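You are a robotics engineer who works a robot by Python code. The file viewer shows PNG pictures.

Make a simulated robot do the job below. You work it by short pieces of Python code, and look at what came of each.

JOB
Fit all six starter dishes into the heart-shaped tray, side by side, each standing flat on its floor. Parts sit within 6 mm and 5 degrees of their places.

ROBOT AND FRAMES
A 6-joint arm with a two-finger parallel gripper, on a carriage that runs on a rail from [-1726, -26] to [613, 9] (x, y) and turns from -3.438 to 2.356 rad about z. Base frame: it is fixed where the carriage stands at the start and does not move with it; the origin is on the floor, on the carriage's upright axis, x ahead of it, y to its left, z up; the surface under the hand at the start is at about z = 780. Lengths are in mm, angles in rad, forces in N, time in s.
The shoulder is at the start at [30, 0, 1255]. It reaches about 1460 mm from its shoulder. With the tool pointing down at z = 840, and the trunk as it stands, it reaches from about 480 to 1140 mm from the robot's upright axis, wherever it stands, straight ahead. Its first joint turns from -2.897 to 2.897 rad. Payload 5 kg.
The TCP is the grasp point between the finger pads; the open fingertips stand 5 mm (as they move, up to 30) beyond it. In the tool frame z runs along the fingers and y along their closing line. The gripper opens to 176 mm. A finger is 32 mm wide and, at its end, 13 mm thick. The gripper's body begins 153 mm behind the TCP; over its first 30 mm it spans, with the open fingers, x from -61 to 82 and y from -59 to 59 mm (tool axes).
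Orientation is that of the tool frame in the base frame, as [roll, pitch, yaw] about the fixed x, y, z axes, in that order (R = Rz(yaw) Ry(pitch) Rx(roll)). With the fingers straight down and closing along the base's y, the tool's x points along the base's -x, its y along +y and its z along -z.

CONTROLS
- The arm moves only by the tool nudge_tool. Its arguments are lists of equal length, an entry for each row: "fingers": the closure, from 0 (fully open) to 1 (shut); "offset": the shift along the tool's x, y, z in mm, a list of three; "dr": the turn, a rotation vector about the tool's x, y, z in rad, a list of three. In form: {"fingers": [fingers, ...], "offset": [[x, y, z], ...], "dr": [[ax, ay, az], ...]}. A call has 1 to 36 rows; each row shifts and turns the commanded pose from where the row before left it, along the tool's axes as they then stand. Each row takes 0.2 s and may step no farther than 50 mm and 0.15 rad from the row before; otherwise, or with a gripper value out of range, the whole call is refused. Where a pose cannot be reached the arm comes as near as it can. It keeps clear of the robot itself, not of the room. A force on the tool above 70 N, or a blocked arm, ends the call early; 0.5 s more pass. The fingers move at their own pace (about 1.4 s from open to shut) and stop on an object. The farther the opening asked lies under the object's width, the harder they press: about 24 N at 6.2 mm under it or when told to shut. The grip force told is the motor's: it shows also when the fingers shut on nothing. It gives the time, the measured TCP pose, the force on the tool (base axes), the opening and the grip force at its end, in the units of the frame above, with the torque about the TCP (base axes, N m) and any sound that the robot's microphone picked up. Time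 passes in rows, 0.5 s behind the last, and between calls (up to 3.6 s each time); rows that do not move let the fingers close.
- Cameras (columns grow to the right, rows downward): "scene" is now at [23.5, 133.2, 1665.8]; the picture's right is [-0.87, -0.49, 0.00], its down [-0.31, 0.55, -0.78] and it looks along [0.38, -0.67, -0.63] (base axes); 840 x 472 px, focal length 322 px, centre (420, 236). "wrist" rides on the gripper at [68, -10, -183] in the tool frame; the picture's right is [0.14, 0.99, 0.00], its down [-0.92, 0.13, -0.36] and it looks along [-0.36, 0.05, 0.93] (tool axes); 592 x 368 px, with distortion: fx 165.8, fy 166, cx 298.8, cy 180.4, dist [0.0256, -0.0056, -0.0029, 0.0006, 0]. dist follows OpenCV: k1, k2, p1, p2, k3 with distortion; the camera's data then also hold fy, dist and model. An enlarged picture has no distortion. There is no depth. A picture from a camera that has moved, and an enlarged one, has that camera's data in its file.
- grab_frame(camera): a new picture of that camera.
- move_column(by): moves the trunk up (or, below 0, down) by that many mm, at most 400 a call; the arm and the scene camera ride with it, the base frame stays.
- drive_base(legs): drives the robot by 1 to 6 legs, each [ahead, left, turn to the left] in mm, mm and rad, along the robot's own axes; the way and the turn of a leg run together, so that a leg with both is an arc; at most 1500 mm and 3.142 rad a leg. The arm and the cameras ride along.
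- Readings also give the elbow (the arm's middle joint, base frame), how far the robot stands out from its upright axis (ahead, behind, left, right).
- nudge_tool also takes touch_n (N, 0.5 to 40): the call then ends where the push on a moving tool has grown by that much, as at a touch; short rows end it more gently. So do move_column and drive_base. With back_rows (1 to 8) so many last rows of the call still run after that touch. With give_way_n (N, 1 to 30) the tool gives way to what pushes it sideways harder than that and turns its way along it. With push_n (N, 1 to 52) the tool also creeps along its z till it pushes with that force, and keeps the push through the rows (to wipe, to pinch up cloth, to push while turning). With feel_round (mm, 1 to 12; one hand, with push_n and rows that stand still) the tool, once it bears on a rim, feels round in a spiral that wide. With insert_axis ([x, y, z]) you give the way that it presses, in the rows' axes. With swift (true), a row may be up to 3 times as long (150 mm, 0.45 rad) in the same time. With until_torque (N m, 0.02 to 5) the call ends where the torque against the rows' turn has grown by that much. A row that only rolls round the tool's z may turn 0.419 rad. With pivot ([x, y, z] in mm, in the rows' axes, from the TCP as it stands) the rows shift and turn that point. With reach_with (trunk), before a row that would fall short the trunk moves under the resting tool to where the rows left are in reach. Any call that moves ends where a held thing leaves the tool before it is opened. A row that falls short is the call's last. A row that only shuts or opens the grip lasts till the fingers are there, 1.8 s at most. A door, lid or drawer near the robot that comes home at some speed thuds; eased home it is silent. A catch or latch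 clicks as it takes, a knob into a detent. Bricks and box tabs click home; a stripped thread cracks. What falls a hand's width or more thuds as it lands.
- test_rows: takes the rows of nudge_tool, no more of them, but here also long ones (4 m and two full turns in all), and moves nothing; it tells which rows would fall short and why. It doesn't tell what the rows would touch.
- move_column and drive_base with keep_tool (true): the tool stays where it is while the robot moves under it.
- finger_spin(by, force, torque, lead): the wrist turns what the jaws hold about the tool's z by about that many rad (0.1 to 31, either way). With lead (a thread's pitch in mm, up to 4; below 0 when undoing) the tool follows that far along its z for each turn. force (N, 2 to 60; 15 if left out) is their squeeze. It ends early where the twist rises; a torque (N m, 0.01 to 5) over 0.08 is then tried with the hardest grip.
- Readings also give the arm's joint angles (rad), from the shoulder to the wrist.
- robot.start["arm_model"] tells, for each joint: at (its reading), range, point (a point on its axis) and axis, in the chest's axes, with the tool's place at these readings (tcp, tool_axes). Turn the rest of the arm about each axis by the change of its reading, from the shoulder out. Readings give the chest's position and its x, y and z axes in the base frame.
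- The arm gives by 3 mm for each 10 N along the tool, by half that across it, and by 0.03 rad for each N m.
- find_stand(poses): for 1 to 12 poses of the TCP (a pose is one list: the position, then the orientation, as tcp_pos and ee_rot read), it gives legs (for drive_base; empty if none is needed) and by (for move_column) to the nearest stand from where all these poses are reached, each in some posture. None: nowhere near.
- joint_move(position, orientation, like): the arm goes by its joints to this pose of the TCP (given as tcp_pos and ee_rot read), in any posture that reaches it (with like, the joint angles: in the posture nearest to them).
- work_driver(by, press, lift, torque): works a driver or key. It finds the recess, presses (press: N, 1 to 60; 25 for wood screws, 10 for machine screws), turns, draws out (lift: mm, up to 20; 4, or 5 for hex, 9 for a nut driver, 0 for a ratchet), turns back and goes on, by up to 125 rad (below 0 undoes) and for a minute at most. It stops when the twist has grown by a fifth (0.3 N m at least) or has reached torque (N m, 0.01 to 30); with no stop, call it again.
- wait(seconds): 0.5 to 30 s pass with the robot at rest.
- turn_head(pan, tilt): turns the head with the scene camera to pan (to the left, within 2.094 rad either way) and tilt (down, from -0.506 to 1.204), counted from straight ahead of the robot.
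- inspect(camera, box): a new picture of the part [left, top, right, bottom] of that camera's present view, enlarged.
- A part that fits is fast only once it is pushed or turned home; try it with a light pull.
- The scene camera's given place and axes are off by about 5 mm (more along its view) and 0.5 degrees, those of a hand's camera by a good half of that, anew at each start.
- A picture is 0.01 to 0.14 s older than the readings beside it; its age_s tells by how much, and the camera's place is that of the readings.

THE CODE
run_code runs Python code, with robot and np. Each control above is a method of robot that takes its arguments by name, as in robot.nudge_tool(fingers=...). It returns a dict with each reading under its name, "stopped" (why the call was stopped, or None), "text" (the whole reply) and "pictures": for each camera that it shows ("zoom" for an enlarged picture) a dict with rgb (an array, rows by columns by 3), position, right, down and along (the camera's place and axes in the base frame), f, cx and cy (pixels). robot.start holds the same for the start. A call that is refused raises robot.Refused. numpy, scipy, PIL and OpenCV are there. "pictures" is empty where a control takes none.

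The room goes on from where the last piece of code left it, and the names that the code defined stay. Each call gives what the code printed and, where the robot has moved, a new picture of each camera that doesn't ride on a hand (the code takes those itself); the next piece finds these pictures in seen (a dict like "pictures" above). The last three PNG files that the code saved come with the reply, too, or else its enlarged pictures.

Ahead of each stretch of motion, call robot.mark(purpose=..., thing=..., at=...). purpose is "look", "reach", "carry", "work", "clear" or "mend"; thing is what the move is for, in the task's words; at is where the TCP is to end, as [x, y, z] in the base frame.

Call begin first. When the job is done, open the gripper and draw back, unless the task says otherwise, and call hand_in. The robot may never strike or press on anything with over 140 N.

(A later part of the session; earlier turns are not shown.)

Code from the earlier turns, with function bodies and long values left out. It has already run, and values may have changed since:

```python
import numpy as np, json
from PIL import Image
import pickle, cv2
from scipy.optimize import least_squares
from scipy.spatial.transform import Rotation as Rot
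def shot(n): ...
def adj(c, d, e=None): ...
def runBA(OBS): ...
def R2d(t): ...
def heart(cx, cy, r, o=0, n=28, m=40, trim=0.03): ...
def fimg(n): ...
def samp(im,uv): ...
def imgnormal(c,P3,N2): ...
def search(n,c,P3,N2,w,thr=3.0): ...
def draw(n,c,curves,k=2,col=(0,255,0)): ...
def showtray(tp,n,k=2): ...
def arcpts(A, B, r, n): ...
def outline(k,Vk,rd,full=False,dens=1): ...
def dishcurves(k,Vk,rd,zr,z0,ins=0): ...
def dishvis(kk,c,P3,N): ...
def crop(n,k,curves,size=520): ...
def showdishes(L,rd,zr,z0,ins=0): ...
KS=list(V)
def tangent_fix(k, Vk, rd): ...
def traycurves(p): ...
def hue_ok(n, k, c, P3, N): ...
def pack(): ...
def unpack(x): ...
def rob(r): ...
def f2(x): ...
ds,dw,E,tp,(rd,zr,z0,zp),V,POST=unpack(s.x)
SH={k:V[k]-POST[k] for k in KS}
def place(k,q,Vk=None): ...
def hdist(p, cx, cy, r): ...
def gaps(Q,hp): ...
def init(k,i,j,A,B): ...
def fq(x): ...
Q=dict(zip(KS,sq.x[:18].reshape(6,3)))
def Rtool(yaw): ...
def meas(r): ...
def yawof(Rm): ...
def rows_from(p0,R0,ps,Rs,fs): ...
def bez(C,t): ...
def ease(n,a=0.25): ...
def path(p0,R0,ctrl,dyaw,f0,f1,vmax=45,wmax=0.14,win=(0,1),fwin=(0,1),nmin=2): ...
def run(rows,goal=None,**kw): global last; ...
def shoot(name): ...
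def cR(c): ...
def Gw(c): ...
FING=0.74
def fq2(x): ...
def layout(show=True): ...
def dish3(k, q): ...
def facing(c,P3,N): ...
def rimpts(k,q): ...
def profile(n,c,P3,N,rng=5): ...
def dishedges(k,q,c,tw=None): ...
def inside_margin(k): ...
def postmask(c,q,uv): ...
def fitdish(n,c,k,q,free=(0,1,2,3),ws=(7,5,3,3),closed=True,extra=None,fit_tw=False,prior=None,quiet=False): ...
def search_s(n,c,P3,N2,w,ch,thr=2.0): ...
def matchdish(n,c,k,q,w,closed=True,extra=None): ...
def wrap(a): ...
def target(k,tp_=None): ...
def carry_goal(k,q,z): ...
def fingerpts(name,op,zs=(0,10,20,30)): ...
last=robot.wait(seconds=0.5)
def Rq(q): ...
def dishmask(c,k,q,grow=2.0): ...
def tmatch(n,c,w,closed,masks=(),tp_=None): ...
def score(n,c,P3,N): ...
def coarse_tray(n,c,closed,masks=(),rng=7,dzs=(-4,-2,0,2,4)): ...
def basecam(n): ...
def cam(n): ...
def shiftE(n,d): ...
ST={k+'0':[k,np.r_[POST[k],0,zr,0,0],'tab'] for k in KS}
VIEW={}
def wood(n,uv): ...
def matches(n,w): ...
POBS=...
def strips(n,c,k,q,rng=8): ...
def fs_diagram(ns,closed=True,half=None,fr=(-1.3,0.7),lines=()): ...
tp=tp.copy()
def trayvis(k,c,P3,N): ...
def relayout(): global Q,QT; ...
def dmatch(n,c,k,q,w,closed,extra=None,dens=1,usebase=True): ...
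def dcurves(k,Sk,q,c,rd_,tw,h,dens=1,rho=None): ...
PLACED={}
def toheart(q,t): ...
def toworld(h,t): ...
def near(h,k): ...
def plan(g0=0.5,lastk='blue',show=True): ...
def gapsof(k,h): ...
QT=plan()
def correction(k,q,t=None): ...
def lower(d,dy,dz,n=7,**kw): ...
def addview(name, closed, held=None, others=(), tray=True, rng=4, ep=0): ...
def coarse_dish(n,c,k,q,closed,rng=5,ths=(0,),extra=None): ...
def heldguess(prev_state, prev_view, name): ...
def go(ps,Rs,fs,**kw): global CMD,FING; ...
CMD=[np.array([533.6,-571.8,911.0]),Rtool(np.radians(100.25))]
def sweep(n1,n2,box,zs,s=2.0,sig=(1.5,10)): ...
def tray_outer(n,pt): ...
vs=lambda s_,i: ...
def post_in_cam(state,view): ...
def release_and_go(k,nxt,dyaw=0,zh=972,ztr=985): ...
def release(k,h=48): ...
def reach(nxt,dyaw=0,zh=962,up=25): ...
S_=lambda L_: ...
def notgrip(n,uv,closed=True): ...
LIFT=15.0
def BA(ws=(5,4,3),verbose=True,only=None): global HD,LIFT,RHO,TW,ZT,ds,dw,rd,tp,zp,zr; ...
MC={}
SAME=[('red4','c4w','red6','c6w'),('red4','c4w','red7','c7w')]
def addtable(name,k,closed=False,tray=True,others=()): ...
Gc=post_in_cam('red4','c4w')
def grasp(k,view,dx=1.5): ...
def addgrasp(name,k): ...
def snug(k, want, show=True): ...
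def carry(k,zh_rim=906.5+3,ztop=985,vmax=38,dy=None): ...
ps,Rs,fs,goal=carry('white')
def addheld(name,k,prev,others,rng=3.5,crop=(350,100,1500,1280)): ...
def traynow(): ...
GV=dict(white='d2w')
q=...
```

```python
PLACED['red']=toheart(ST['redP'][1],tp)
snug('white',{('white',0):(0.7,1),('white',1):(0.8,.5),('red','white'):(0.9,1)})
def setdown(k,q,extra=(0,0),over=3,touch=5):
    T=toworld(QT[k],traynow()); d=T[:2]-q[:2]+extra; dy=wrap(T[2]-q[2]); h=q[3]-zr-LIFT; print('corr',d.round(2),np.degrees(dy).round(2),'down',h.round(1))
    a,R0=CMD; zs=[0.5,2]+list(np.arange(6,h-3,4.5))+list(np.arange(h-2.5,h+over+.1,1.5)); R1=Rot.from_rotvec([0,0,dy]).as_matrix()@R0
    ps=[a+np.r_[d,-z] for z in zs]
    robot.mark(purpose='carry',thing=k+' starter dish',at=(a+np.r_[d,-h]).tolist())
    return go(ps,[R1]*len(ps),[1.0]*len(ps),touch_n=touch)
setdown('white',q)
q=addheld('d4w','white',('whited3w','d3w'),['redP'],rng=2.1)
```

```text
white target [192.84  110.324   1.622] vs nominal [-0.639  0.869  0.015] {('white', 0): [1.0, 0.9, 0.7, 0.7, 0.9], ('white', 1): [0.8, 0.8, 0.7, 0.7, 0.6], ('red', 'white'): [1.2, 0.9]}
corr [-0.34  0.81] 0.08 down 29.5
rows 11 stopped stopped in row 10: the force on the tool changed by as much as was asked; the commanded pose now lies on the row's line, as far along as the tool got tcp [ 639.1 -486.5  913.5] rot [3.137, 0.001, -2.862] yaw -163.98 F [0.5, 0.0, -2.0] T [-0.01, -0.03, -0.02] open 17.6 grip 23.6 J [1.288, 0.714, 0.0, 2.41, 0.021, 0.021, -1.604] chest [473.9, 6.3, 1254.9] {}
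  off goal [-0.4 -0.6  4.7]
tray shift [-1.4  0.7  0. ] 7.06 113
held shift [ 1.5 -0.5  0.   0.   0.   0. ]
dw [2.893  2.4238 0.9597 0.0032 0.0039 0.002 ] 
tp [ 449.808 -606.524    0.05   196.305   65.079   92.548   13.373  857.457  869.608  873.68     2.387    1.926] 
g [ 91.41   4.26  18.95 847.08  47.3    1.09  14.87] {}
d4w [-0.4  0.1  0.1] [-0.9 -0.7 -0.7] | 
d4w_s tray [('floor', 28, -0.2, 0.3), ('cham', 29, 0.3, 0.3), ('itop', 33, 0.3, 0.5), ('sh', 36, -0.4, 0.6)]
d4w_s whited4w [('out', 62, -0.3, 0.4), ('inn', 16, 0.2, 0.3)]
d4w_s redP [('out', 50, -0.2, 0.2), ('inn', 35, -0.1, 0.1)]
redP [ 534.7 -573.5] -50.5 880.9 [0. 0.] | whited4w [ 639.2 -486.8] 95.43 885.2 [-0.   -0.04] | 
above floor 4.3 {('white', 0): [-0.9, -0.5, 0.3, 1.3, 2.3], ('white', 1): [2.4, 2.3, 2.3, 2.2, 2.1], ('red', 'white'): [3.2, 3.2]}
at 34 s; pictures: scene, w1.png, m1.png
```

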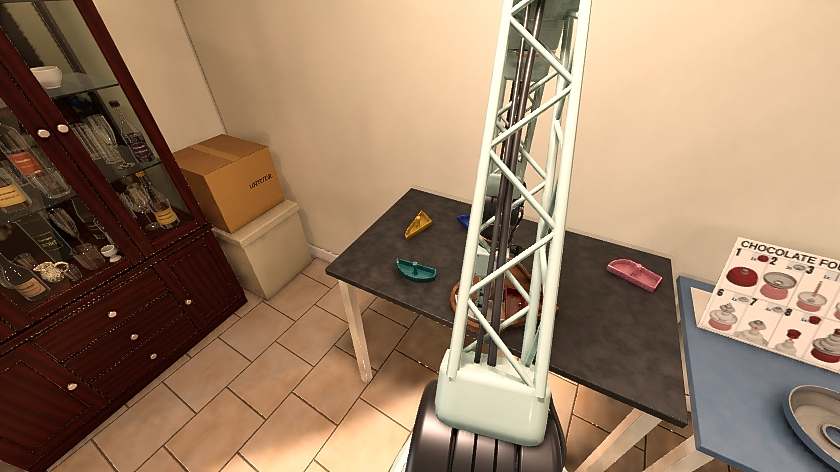

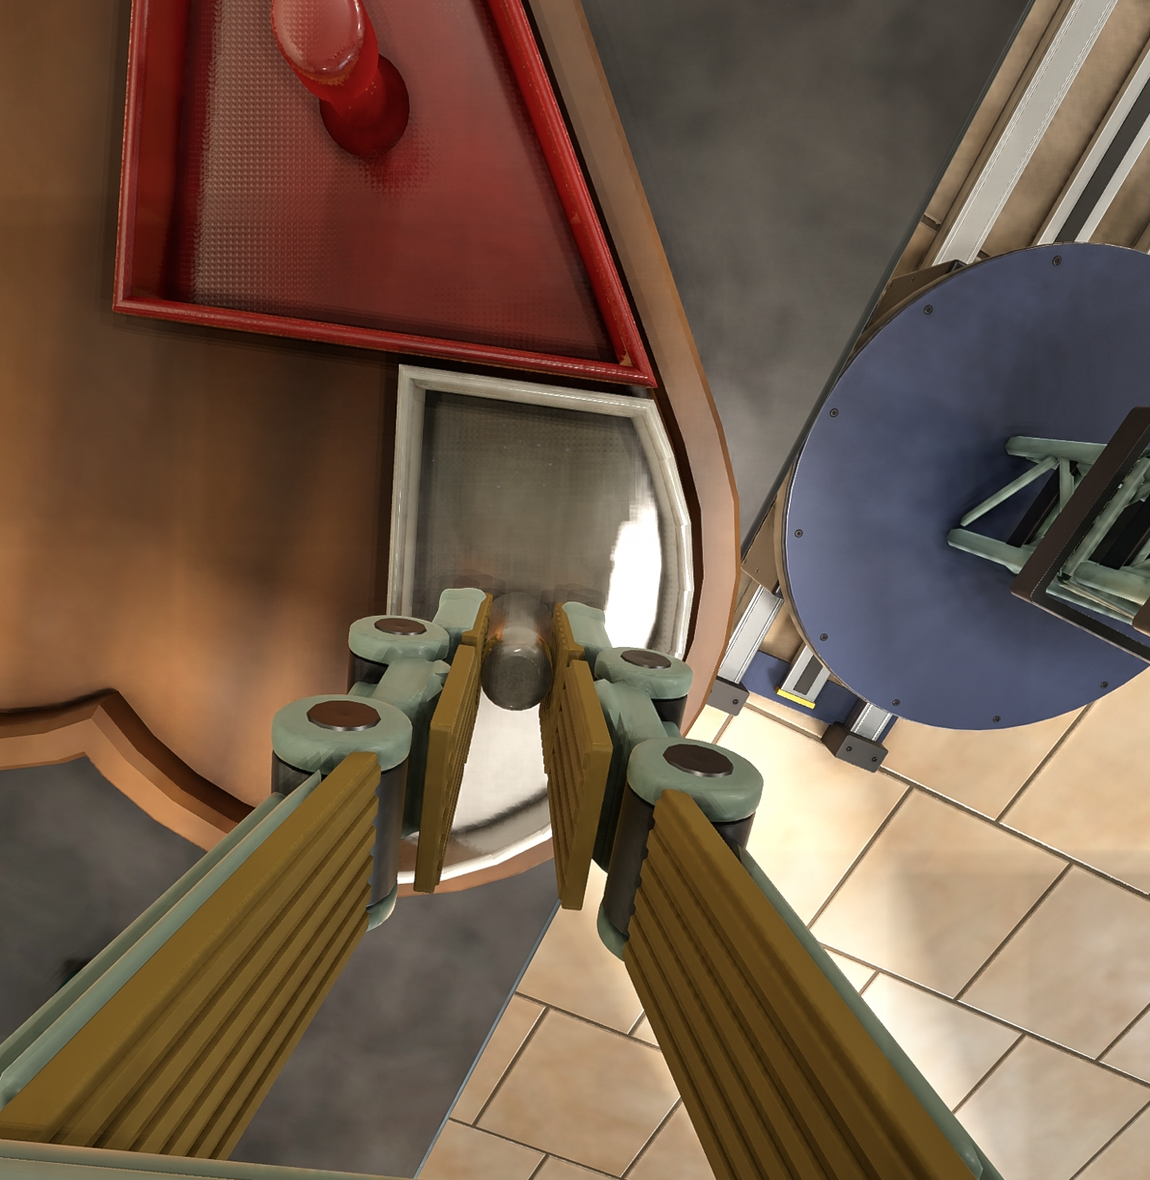

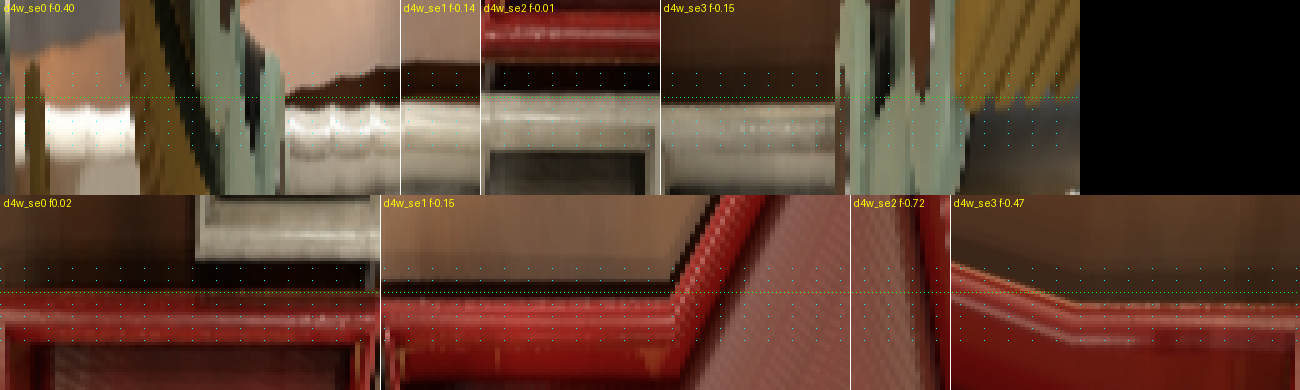

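```python
PLACED['red']=toheart(ST['redP'][1],tp)
snug('white',{('white',0):(0.5,1),('white',1):(0.6,.5),('red','white'):(0.7,1)})
def finish(k,q,extra=(0,0),over=3,touch=6):
    T=toworld(QT[k],traynow()); d=T[:2]-q[:2]+extra; dy=wrap(T[2]-q[2]); h=max(q[3]-zr-LIFT,0); print('corr',d.round(2),np.degrees(dy).round(2),'down',h.round(1))
    a,R0=CMD; zs=[0,0]+list(np.arange(1,h+over+.1,1.0)); R1=Rot.from_rotvec([0,0,dy]).as_matrix()@R0
    ps=[a+np.r_[d,-z] for z in zs]
    robot.mark(purpose='carry',thing=k+' starter dish',at=(a+np.r_[d,-h]).tolist())
    return go(ps,[R1]*len(ps),[1.0]*len(ps),touch_n=touch)
finish('white',q)
q=addheld('d5w','white',('whited4w','d4w'),['redP'],rng=2.1)
```

```text
white target [192.722 110.455   1.622] vs nominal [-0.757  1.     0.015] {('white', 0): [0.9, 0.7, 0.5, 0.5, 0.6], ('white', 1): [0.6, 0.6, 0.5, 0.5, 0.4], ('red', 'white'): [1.0, 0.7]}
corr [-2.44  0.2 ] 0.35 down 4.3
rows 9 stopped stopped in row 7: the force on the tool changed by as much as was asked; the commanded pose now lies on the row's line, as far along as the tool got tcp [ 638.4 -486.9  911.2] rot [3.137, 0.0, -2.853] yaw -163.46 F [-0.1, -0.3, -1.9] T [-0.02, -0.02, -0.01] open 17.6 grip 23.6 J [1.29, 0.719, 0.0, 2.41, 0.017, 0.016, -1.611] chest [473.9, 6.1, 1254.9] {}
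  off goal [ 1.3 -1.2  4.6]
tray shift [-0. -0.  0.] 7.67 108
held shift [-0.5 -0.5  0.   0.   0.   0. ]
dw [2.8796 2.5059 0.8985 0.0033 0.004  0.002 ] 
tp [ 449.797 -606.523    0.05   196.313   65.084   92.518   13.388  857.595  869.712  873.78     2.391    1.929] 
g [ 91.36   4.24  18.97 847.18  47.28   1.11  14.94] {}
d5w [0.2 0.1 0.2] [-0.3 -0.9  0.9] | 
d5w_s tray [('floor', 28, -0.0, 0.2), ('cham', 29, 0.2, 0.3), ('itop', 32, 0.2, 0.3), ('sh', 35, -0.3, 0.3)]
d5w_s whited5w [('out', 62, -0.2, 0.3), ('inn', 17, 0.2, 0.2)]
d5w_s redP [('out', 68, -0.0, 0.4), ('inn', 35, -0.1, 0.2)]
redP [ 534.7 -573.6] -50.49 881.1 [0. 0.] | whited5w [ 637.6 -487.3] 96.18 882.3 [-0.05  0.21] | 
above floor 1.2 {('white', 0): [0.2, 0.5, 1.0, 1.5, 1.9], ('white', 1): [1.9, 1.9, 1.9, 1.8, 1.8], ('red', 'white'): [1.9, 1.1]}
at 36 s; pictures: scene, w1.png, m1.png
```

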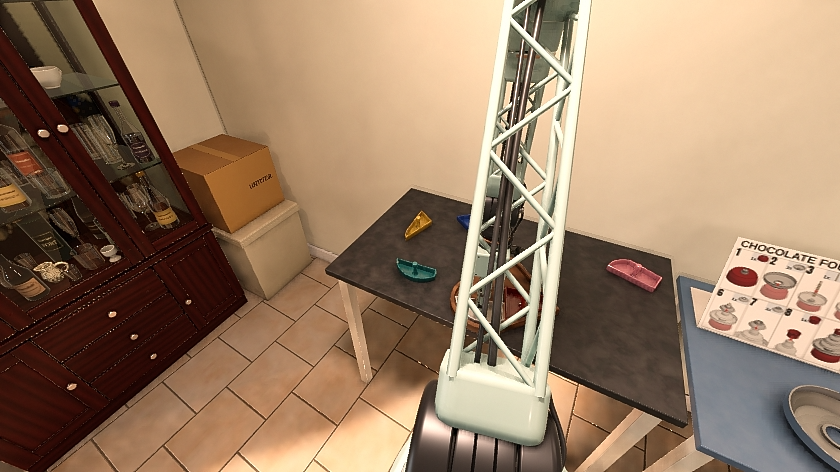

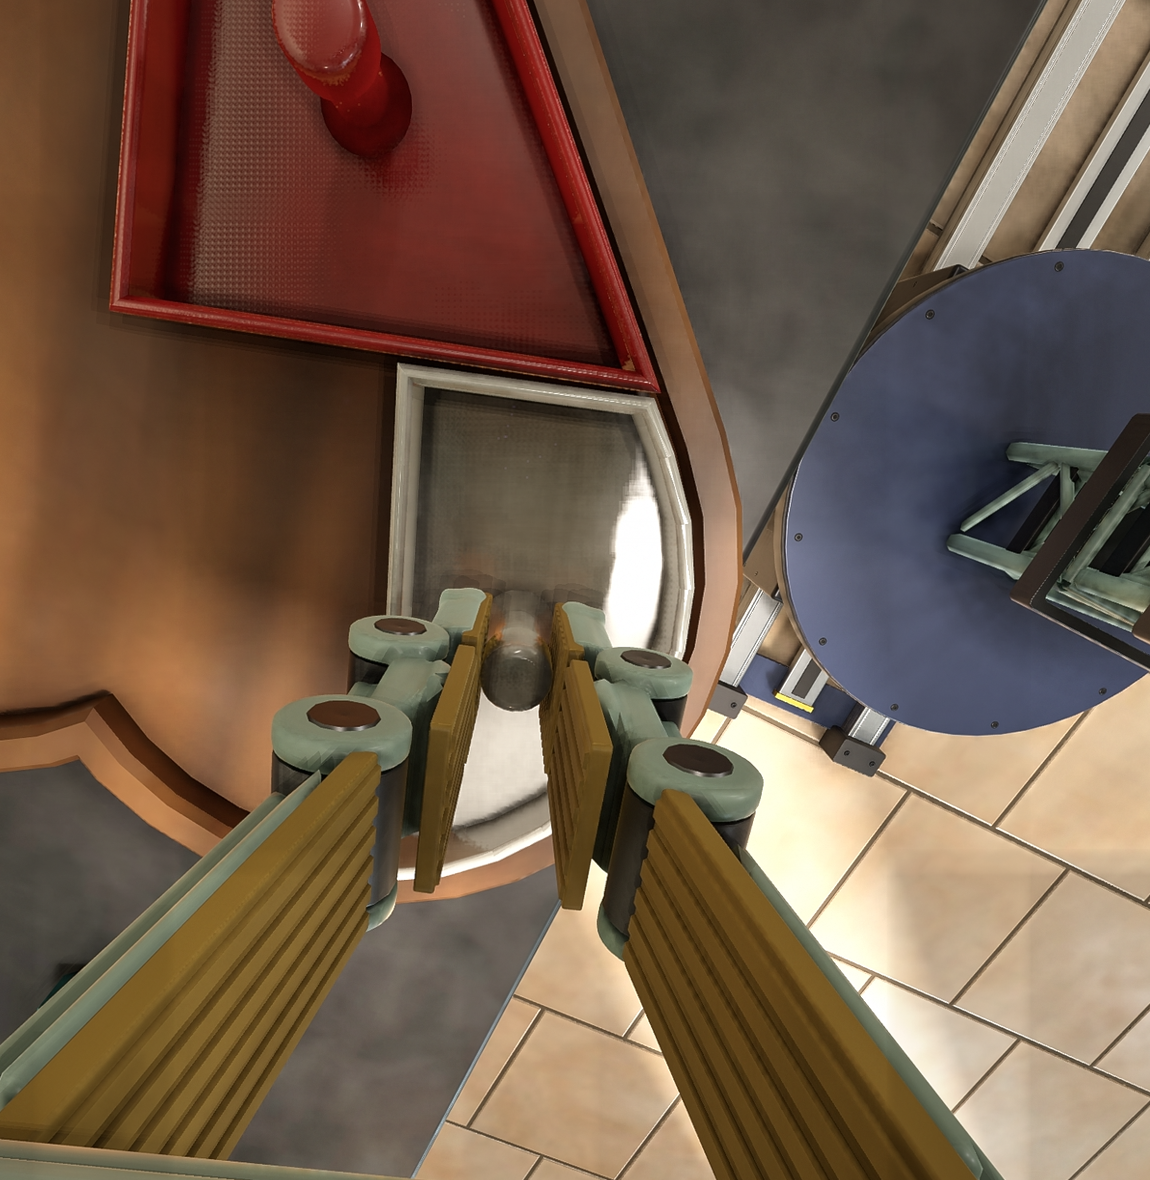

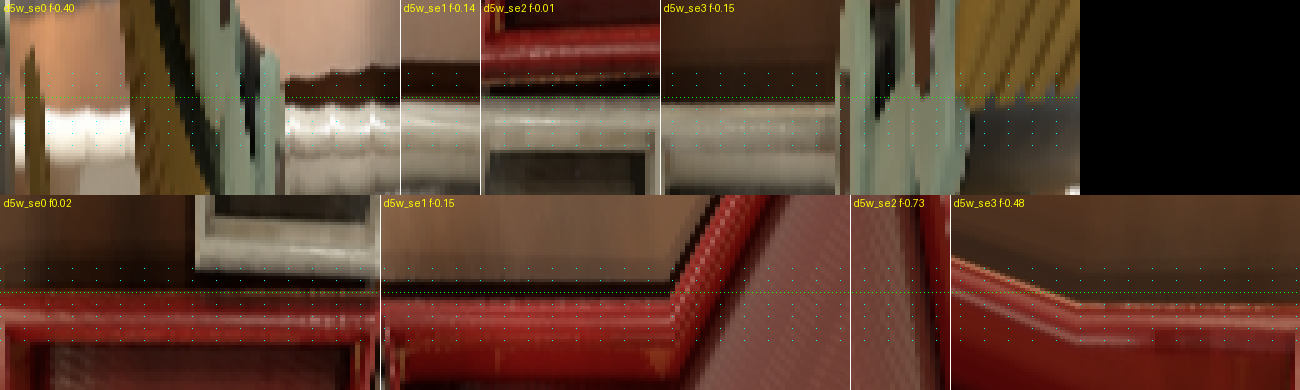

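```python
PLACED['red']=toheart(ST['redP'][1],tp)
snug('white',{('white',0):(0.3,1),('white',1):(0.4,.5),('red','white'):(0.5,1)})
def slide(k,q,extra=(0,0),dz=-0.3,gain=1.0):
    T=toworld(QT[k],traynow()); d=(T[:2]-q[:2])*gain+extra; dy=wrap(T[2]-q[2]); print('slide',d.round(2),np.degrees(dy).round(2))
    a,R0=CMD; R1=Rot.from_rotvec([0,0,dy]).as_matrix()@R0; g=a+np.r_[d,dz]
    robot.mark(purpose='carry',thing=k+' starter dish',at=g.tolist())
    return go([g,g],[R1]*2,[1.0]*2)
slide('white',q,gain=1.1)
q=addheld('d6w','white',('whited5w','d5w'),['redP'],rng=2.1)
```

```text
white target [192.503 110.623   1.625] vs nominal [-0.976  1.167  0.018] {('white', 0): [1.0, 0.6, 0.4, 0.3, 0.4], ('white', 1): [0.4, 0.4, 0.3, 0.3, 0.2], ('red', 'white'): [1.0, 0.5]}
slide [-1.2   0.98] -0.23
rows 2 stopped None tcp [ 635.4 -486.4  911.8] rot [3.138, 0.0, -2.861] yaw -163.92 F [1.7, -1.3, -0.4] T [0.07, 0.06, 0.0] open 17.6 grip 23.5 J [1.295, 0.719, 0.0, 2.414, 0.021, 0.012, -1.611] chest [473.9, 6.2, 1255.0] {}
  off goal [-0.5 -1.7  0.9]
tray shift [-0.7 -0.   1.5] 6.88 112
held shift [ 1.   -0.5  -0.02  0.    0.    0.  ]
dw [2.7654 2.5303 0.9088 0.0034 0.0042 0.0018] 
tp [ 449.751 -606.502    0.05   196.272   65.066   92.495   13.393  857.737  869.829  873.885    2.4      1.916] 
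g [ 91.3    4.24  18.97 847.29  47.28   1.11  15.01] {}
d6w [-0.3  0.2  1. ] [ 1.2 -0.5  0.2] | 
d6w_s tray [('floor', 28, -0.2, 0.3), ('cham', 28, 0.2, 0.3), ('itop', 25, 0.1, 0.3), ('sh', 35, -0.0, 0.1)]
d6w_s whited6w [('out', 62, -0.2, 0.2), ('inn', 16, 0.1, 0.1)]
d6w_s redP [('out', 70, -0.1, 0.3), ('inn', 35, 0.1, 0.3)]
redP [ 534.6 -573.7] -50.45 881.3 [0. 0.] | whited6w [ 635.6 -486.9] 95.59 882.4 [-0.04  0.19] | 
above floor 1.2 {('white', 0): [2.2, 1.7, 1.0, 0.4, -0.1], ('white', 1): [-0.1, -0.2, -0.3, -0.3, -0.4], ('red', 'white'): [-0.1, -0.3]}
at 37 s; pictures: scene, w1.png, m1.png
```

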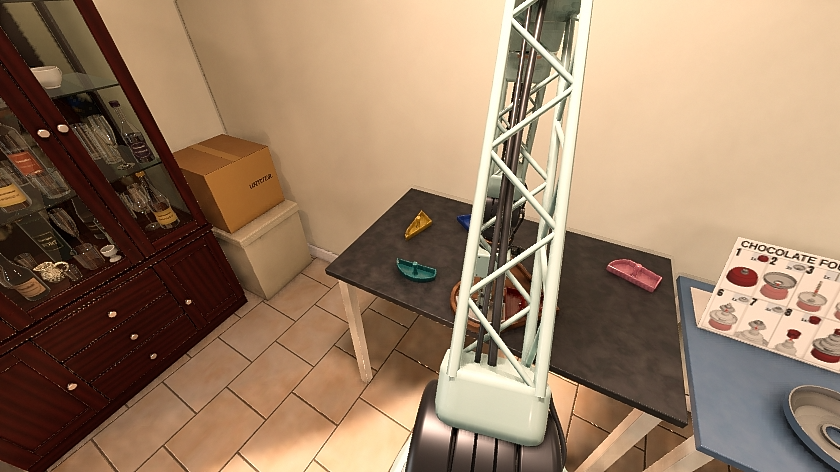

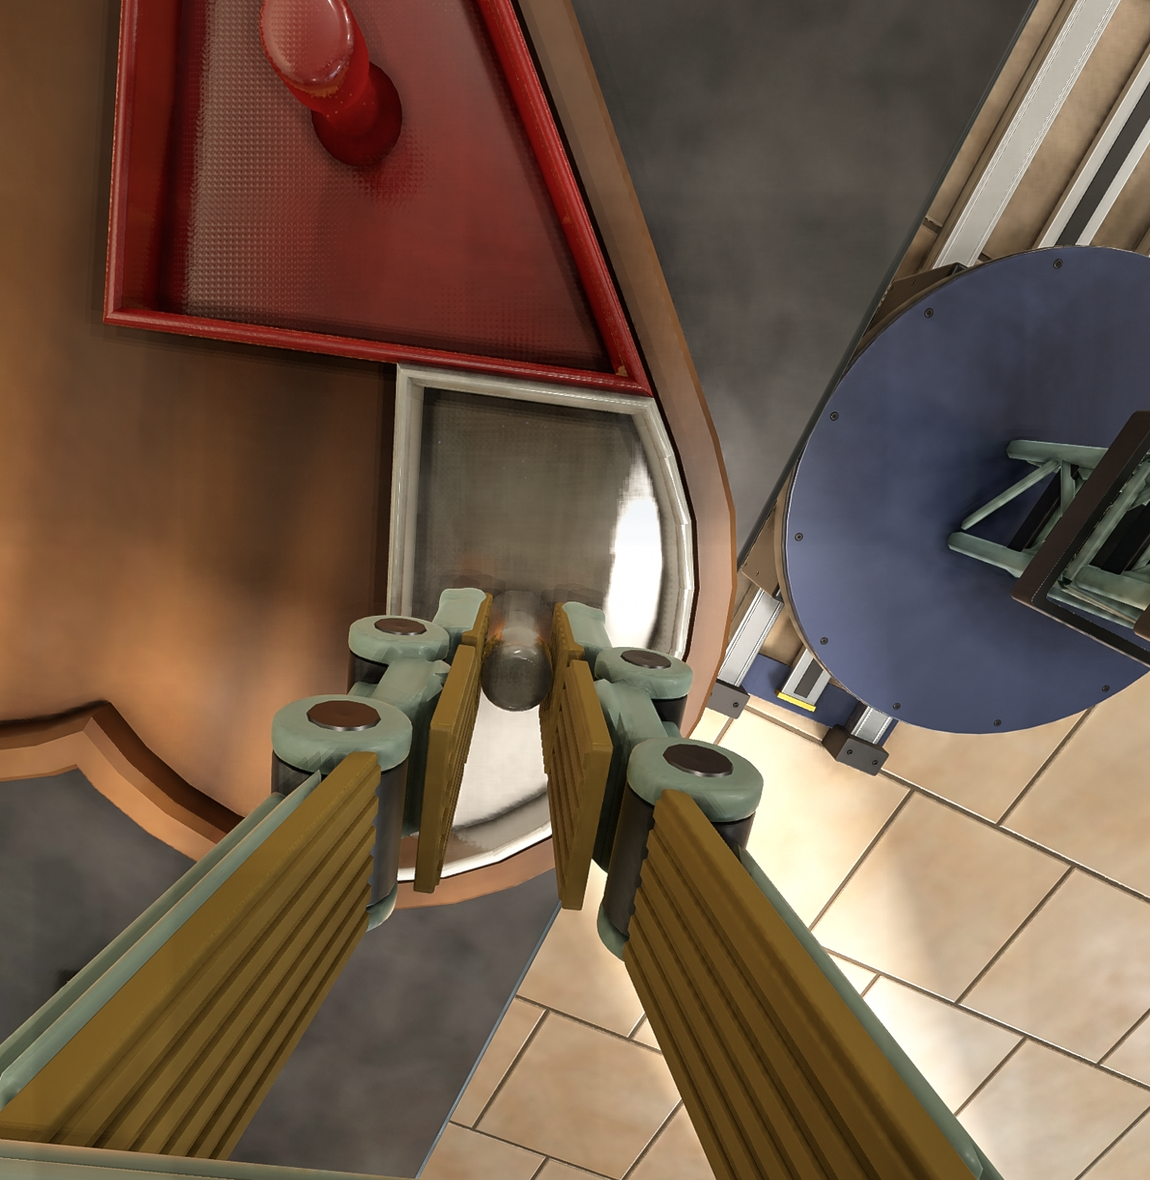

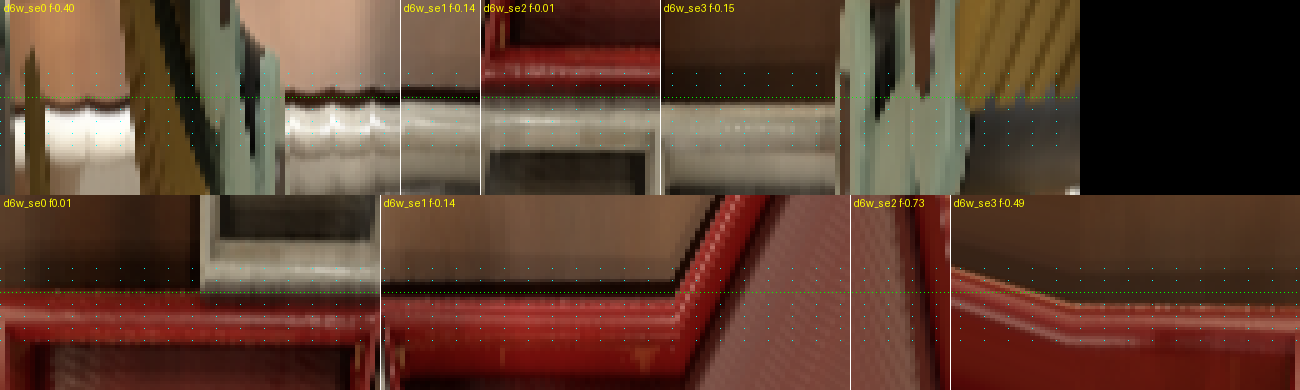

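```python
def dropview(name):
    v=VIEW.pop(name+'_s'); MC.pop(name+'_s',None)
    if v.get('held'):
        ST.pop(v['held']); SAME[:]=[s for s in SAME if v['held'] not in s]
def after_release(name,k,q,others):
    c=shoot(name); Image.fromarray(c['rgb']).crop((300,100,1500,1280)).save('w1.png')
    addview(name,False,(k+'P',k,q,'in'),others=others,rng=2.1)
qw=q.copy(); dropview('d4w'); dropview('d5w')
release('white'); after_release('d7w','white',qw,['redP'])
reach('pink'); c=shoot('e1w'); Image.fromarray(c['rgb']).crop((400,250,1400,1100)).save('w2.png')
addtable('e1w','pink',tray=False)
BA(ws=(4,3,2.5),only=['d7w','e1w'])
def update():
    for k in KS:
        if k in CUR: PLACED[k]=toheart(ST[CUR[k]][1],traynow())
CUR=dict(red='redP',white='whiteP'); update(); relayout(); print(gapsof('white',PLACED['white']))
def stripset(L_):
    ims=[strips(n+'_s',cam(n+'_s'),*ST[o][:2]) for n,o in L_]; M_=Image.new('RGB',(max(i.width for i in ims),195*len(ims))); [M_.paste(m,(0,195*i)) for i,m in enumerate(ims)]; M_.save('m1.png')
stripset([('d7w','whiteP'),('e1w','pink0')])
```

```text
rows 5 stopped None tcp [ 636.6 -483.   959.6] rot [3.138, 0.0, -2.861] yaw -163.92 F [0.3, -0.4, 0.3] T [-0.06, -0.01, 0.04] open 35.8 grip 0.1 J [1.293, 0.625, 0.0, 2.416, 0.002, 0.103, -1.59] chest [473.8, 6.4, 1255.0] {}
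  off goal [0.7 1.7 0.7]
tray shift [1.4 0.7 0. ] 6.92 193
held shift [-0.5  0.   0.   0.   0.   0. ]
rows 17 stopped None tcp [ 232.5 -905.1  959.9] rot [3.14, -0.004, -2.857] yaw -163.69 F [-0.1, 0.9, 0.8] T [-0.05, 0.0, 0.02] open 41.7 grip 0.1 J [1.845, 0.993, 0.0, 1.306, -0.007, 0.843, -2.14] chest [473.9, 6.2, 1255.0] {}
  off goal [ 0.6 -0.1 -2.1]
shift [1.  1.5]
dw [2.8898 2.3338 0.8909 0.0036 0.0042 0.0019] 
tp [ 449.87  -606.246    0.05   196.167   65.013   92.51    13.361  857.817  869.931  873.994    2.392    1.892] 
g [ 91.22   4.19  19.02 847.41  47.33   1.02  15.25] {}
d7w [-0.2 -0.3 -0.1] [ 1.5 -1.2  1.6] | e1w [-0.3 -0.6  0. ] [ 0.6 -0.4 -0.1] | 
d7w_s tray [('floor', 50, -0.1, 0.3), ('cham', 55, 0.2, 0.3), ('itop', 55, 0.2, 0.3), ('sh', 46, -0.2, 0.5)]
d7w_s whiteP [('out', 69, -0.3, 0.3), ('inn', 17, 0.2, 0.2)]
d7w_s redP [('out', 101, 0.3, 0.3), ('inn', 35, -0.0, 0.2)]
e1w_s pink0 [('out', 86, -0.0, 0.0), ('inn', 29, -0.2, 0.2)]
pink0 [ 232.1 -904.5] 0.0 866.4 [0. 0.] | redP [ 534.6 -573.4] -50.39 881.7 [0. 0.] | whiteP [ 635.5 -486.6] 95.84 881.7 [0. 0.] | 

gaps [1.1932 0.2447]
{('red', 1): [1.0, 1.0, 0.9, 0.8, 0.8], ('red', 2): [1.4, 1.4, 1.4, 1.4, 1.3], ('blue', 1): [1.6, 1.6, 1.6, 1.6, 1.6], ('teal', 0): [1.5, 1.1, 0.6, 0.4, 0.4], ('white', 0): [1.6, 1.8, 1.9, 1.8, 1.6], ('white', 1): [1.5, 1.5, 1.3, 1.2, 1.1], ('pink', 3): [0.5, 0.7, 1.0, 1.3, 1.6], ('yellow', 2): [0.5, 0.5, 0.6, 0.6, 0.7], ('yellow', 3): [0.7, 1.1, 1.4, 1.8, 2.2], ('red', 'yellow'): [0.6, -0.0], ('red', 'blue'): [-0.7, 0.3], ('red', 'pink'): [-0.3, 0.3], ('red', 'white'): [0.2, 0.7], ('pink', 'white'): [0.9, 0.8], ('pink', 'blue'): [0.2, 1.6], ('pink', 'teal'): [0.4, 0.6], ('yellow', 'blue'): [0.7, -1.4], ('blue', 'teal'): [0.0, -0.5]}
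{('white', 0): [2.2, 1.7, 0.9, 0.3, -0.1], ('white', 1): [-0.1, -0.2, -0.2, -0.3, -0.4], ('red', 'white'): [0.2, -0.0]}
at 43 s; pictures: scene, w1.png, w2.png, m1.png
```

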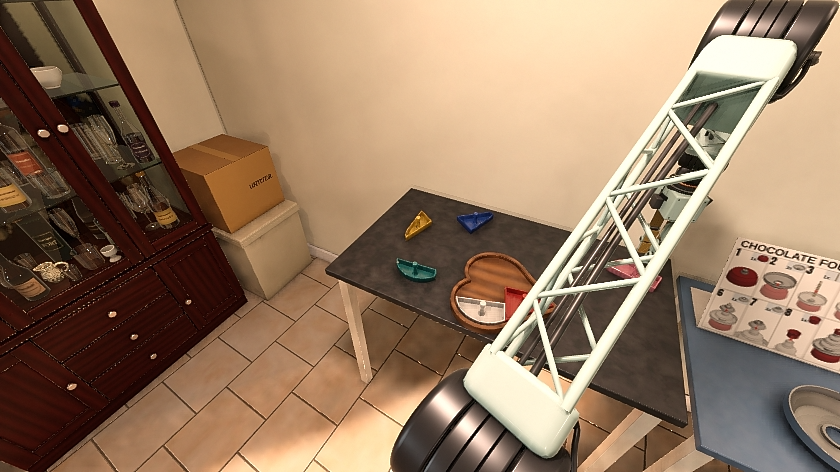

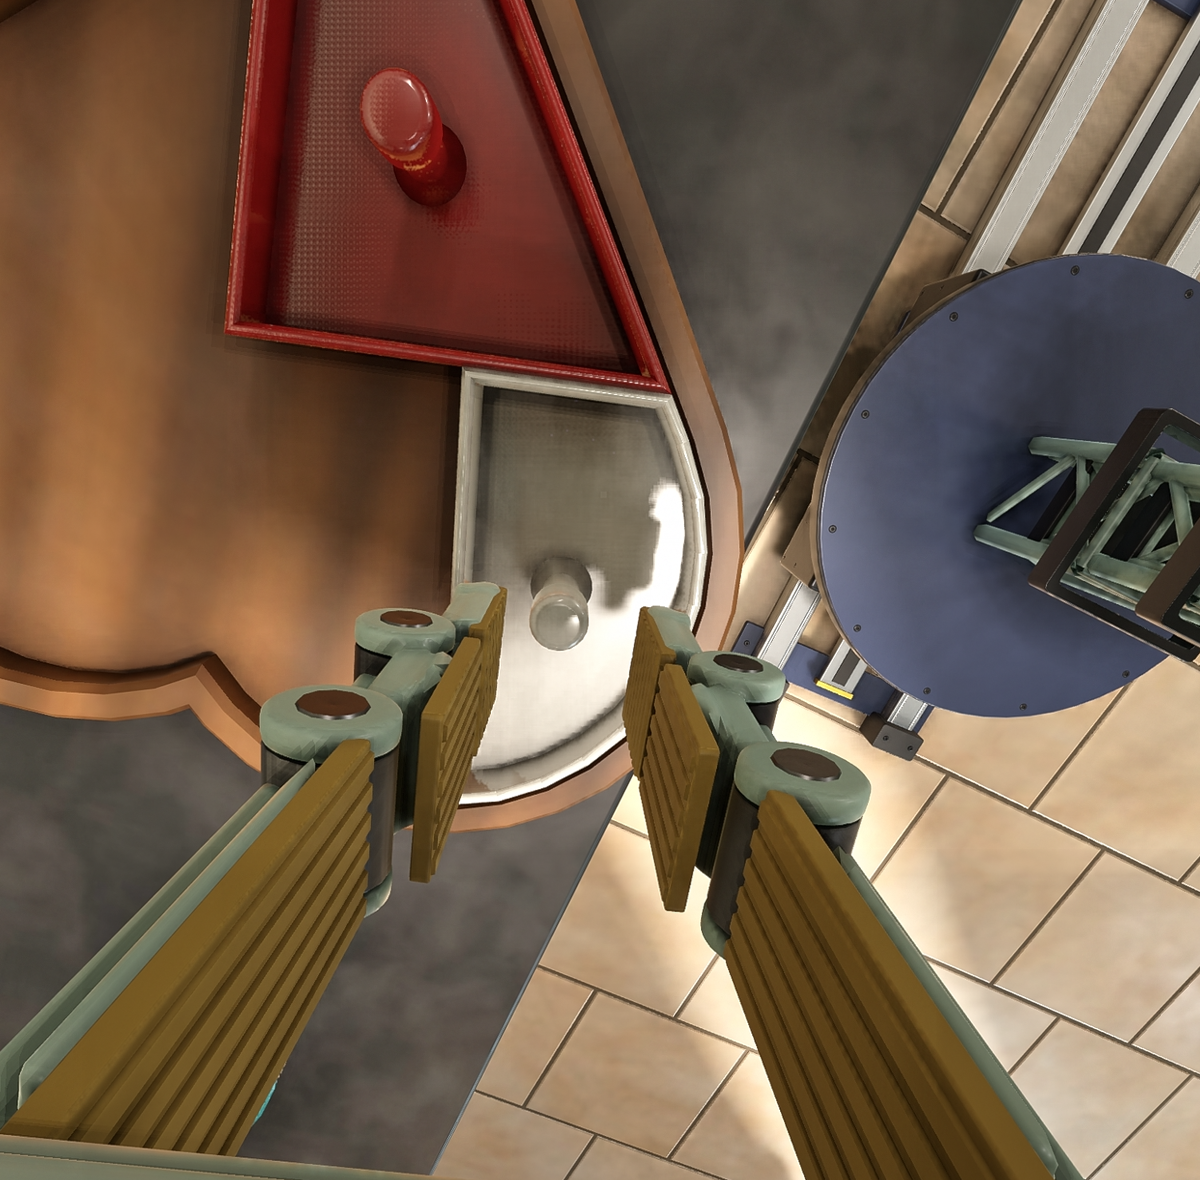

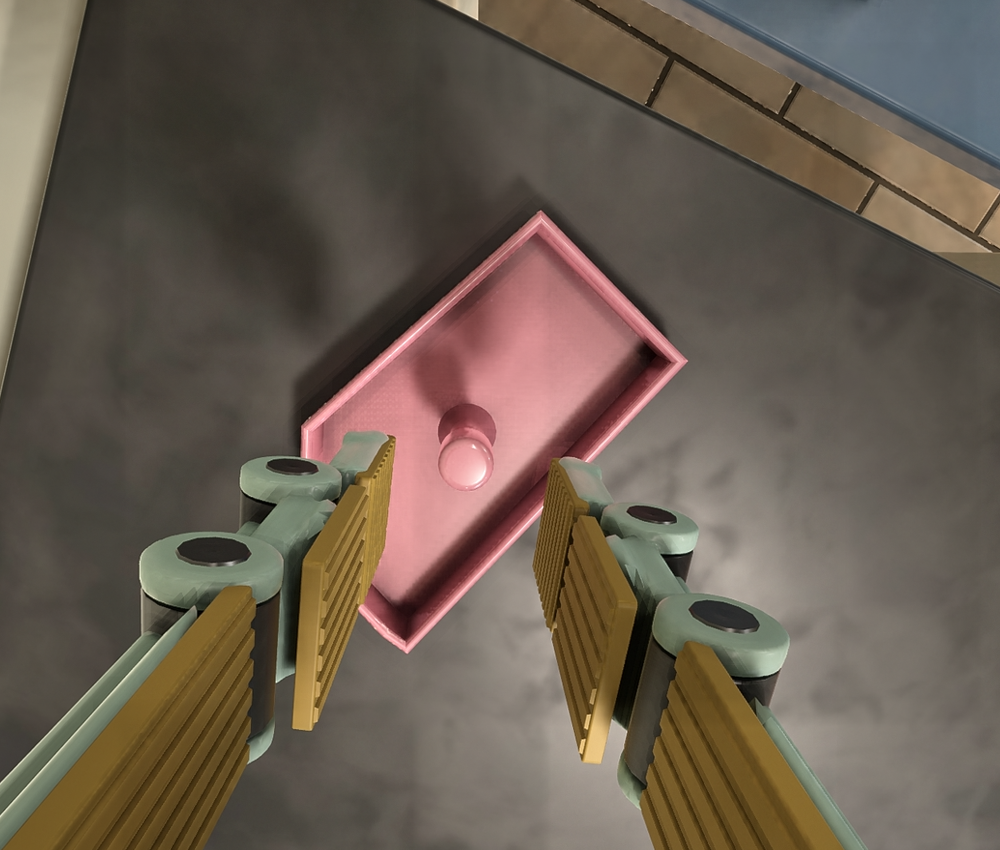

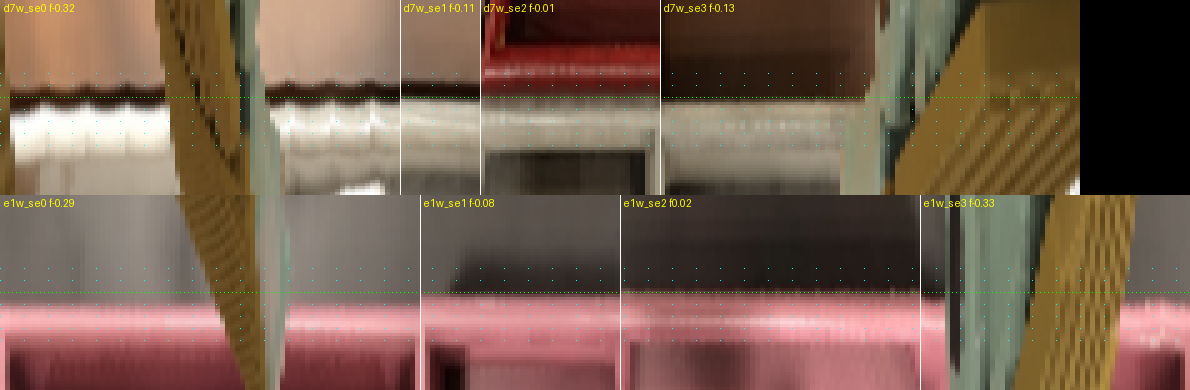

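```python
POBS['e1w_s']=dict(Pp=(866,715))
Gc=post_in_cam('whiteG','d2w')
grasp('pink','e1w',dx=-1.0); addgrasp('e2w','pink'); GV['pink']='e2w'; BA(ws=(3.5,2.5),only=['e2w']); print(post_in_cam('pinkG','e2w'),Gc)
update()
snug('pink',{('pink',3):(1.0,.3),('red','pink'):(1.0,.7),('pink','white'):(1.0,1)})
ps,Rs,fs,goal=carry('pink',ztop=988)
print(robot.test_rows(**rows_from(*CMD,ps,Rs,fs))['text'])
```

```text
move [  0.7   0.8 -64.8] goal [ 232.6 -904.2  897.2]
rows 7 stopped None tcp [ 233.7 -902.9  897. ] rot [3.139, 0.001, -2.853] yaw -163.46 F [-0.3, 1.5, -0.2] T [0.08, -0.02, 0.03] open 17.8 grip 23.6 J [1.845, 1.059, 0.0, 1.307, -0.003, 0.778, -2.145] chest [473.9, 6.2, 1255.0] {'mean force': [-0.09, 0.02, -0.4]}
  off goal [ 1.1  1.3 -0.2]
held shift [0.  3.5 0.  0.  0.  0. ]
dw [2.9031 2.3388 0.902  0.0036 0.0042 0.0018] 
tp [ 449.891 -606.248    0.05   196.116   64.998   92.488   13.356  857.935  870.046  874.108    2.392    1.887] 
g [ 91.2    4.19  19.01 847.55  47.27   0.96  15.28] {}
e2w [-0.  -0.4  1.1] [0.2 0.  0. ] | 
e2w_s pinkG [('out', 49, -0.0, 0.0), ('inn', 29, 0.0, 0.1)]
pinkG [ 232.1 -901.8] -0.18 866.6 [0. 0.] | 
[ -3.2898 -15.3075 221.6606] [ -3.8144 -15.6386 220.4788]
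pink target [215.652  38.621  -5.717] vs nominal [0.217 1.1   0.015] {('pink', 3): [1.4, 1.5, 1.6, 1.6, 1.6], ('red', 'pink'): [1.3, 1.0], ('pink', 'white'): [1.1, 1.0]}
[ 665.1 -558.6  940.2] 35.5 [[233.0, -904.0, 900.0], [233.0, -904.0, 907.0], [233.0, -904.0, 915.0], [237.0, -901.0, 931.0], [248.0, -892.0, 948.0], [270.0, -875.0, 963.0], [298.0, -852.0, 973.0], [327.0, -829.0, 980.0], [356.0, -805.0, 984.0], [386.0, -782.0, 987.0], [415.0, -758.0, 990.0], [445.0, -735.0, 991.0], [474.0, -711.0, 992.0], [504.0, -688.0, 992.0], [533.0, -664.0, 992.0], [562.0, -641.0, 990.0], [592.0, -617.0, 988.0], [621.0, -594.0, 983.0], [644.0, -575.0, 975.0], [660.0, -563.0, 963.0], [665.0, -559.0, 948.0], [665.0, -559.0, 940.0], [665.0, -559.0, 940.0]]
least clearance 4.9
every row is in reach
at 45 s; pictures: scene, w1.png
```

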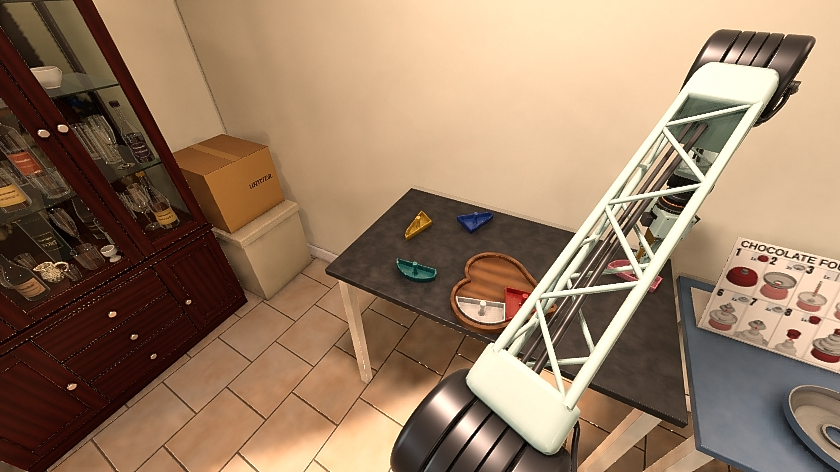

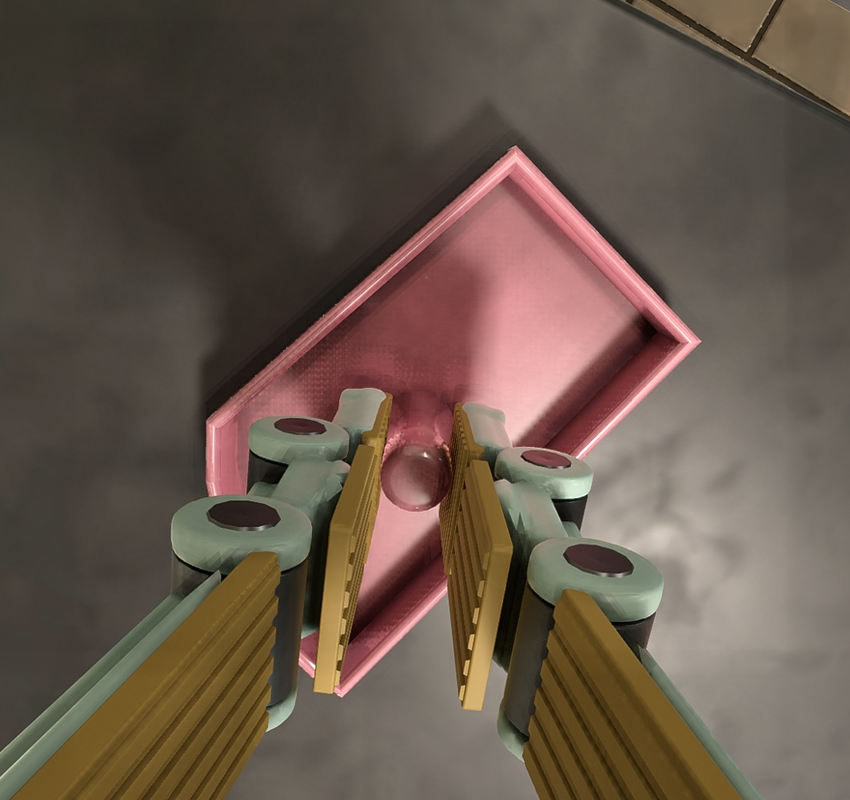

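```python
ps,Rs,fs,goal=carry('pink',zh_rim=912,ztop=988)
robot.mark(purpose='carry',thing='pink starter dish',at=goal.tolist())
go(ps,Rs,fs)
if last['stopped'] is None: q=addheld('e3w','pink',('pinkG','e2w'),['redP','whiteP'],crop=(250,100,1550,1280))
```

```text
[ 665.1 -558.6  942.7] 35.5 [[233.0, -904.0, 900.0], [233.0, -904.0, 907.0], [233.0, -904.0, 915.0], [237.0, -901.0, 931.0], [248.0, -892.0, 948.0], [270.0, -875.0, 962.0], [298.0, -852.0, 973.0], [327.0, -829.0, 980.0], [356.0, -806.0, 984.0], [385.0, -782.0, 987.0], [415.0, -759.0, 990.0], [444.0, -735.0, 991.0], [473.0, -712.0, 992.0], [503.0, -688.0, 992.0], [532.0, -665.0, 992.0], [562.0, -641.0, 991.0], [591.0, -618.0, 988.0], [620.0, -594.0, 984.0], [644.0, -576.0, 977.0], [659.0, -563.0, 965.0], [665.0, -559.0, 951.0], [665.0, -559.0, 943.0], [665.0, -559.0, 943.0]]
least clearance 7.4
rows 23 stopped None tcp [ 666.3 -558.7  942.9] rot [3.141, 0.003, -2.241] yaw -128.40 F [-0.6, 0.3, -2.8] T [0.0, -0.01, 0.0] open 17.8 grip 23.8 J [1.276, 0.691, 0.0, 2.244, 0.003, 0.208, -2.194] chest [473.9, 6.2, 1255.0] {}
  off goal [ 1.2 -0.1  0.2]
tray shift [-0.7  0.7  0. ] 6.43 109
held shift [ 1.  -0.5  0.   0.   0.   0. ]
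dw [2.7742 2.2081 0.7346 0.0035 0.0045 0.0016] 
tp [ 449.779 -606.148    0.05   196.028   65.      92.5     13.342  858.01   870.124  874.186    2.383    1.891] 
g [ 91.28   4.18  19.03 847.47  47.5    0.65  15.56] {}
e3w [-0.7  0.1 -0.2] [ 0.4  0.5 -0.3] | 
e3w_s tray [('cham', 43, 0.1, 0.2), ('itop', 41, 0.1, 0.3), ('sh', 28, 0.1, 0.3)]
e3w_s pinke3w [('out', 49, -0.1, 0.1), ('inn', 29, 0.1, 0.1)]
e3w_s redP [('out', 57, -0.1, 0.1), ('inn', 66, 0.1, 0.2)]
e3w_s whiteP [('out', 44, 0.1, 0.3)]
redP [ 534.4 -573.1] -50.4 882.1 [0. 0.] | whiteP [ 635.1 -486.6] 95.75 882.1 [0. 0.] | pinke3w [ 666.7 -559.5] 35.05 913.6 [-0.08 -0.11] | 
above floor 31.5 {('pink', 3): [-2.9, -2.8, -2.4, -1.8, -0.9], ('red', 'pink'): [3.8, 3.9], ('pink', 'white'): [5.2, 4.6]}
at 50 s; pictures: scene, w1.png, m1.png
```

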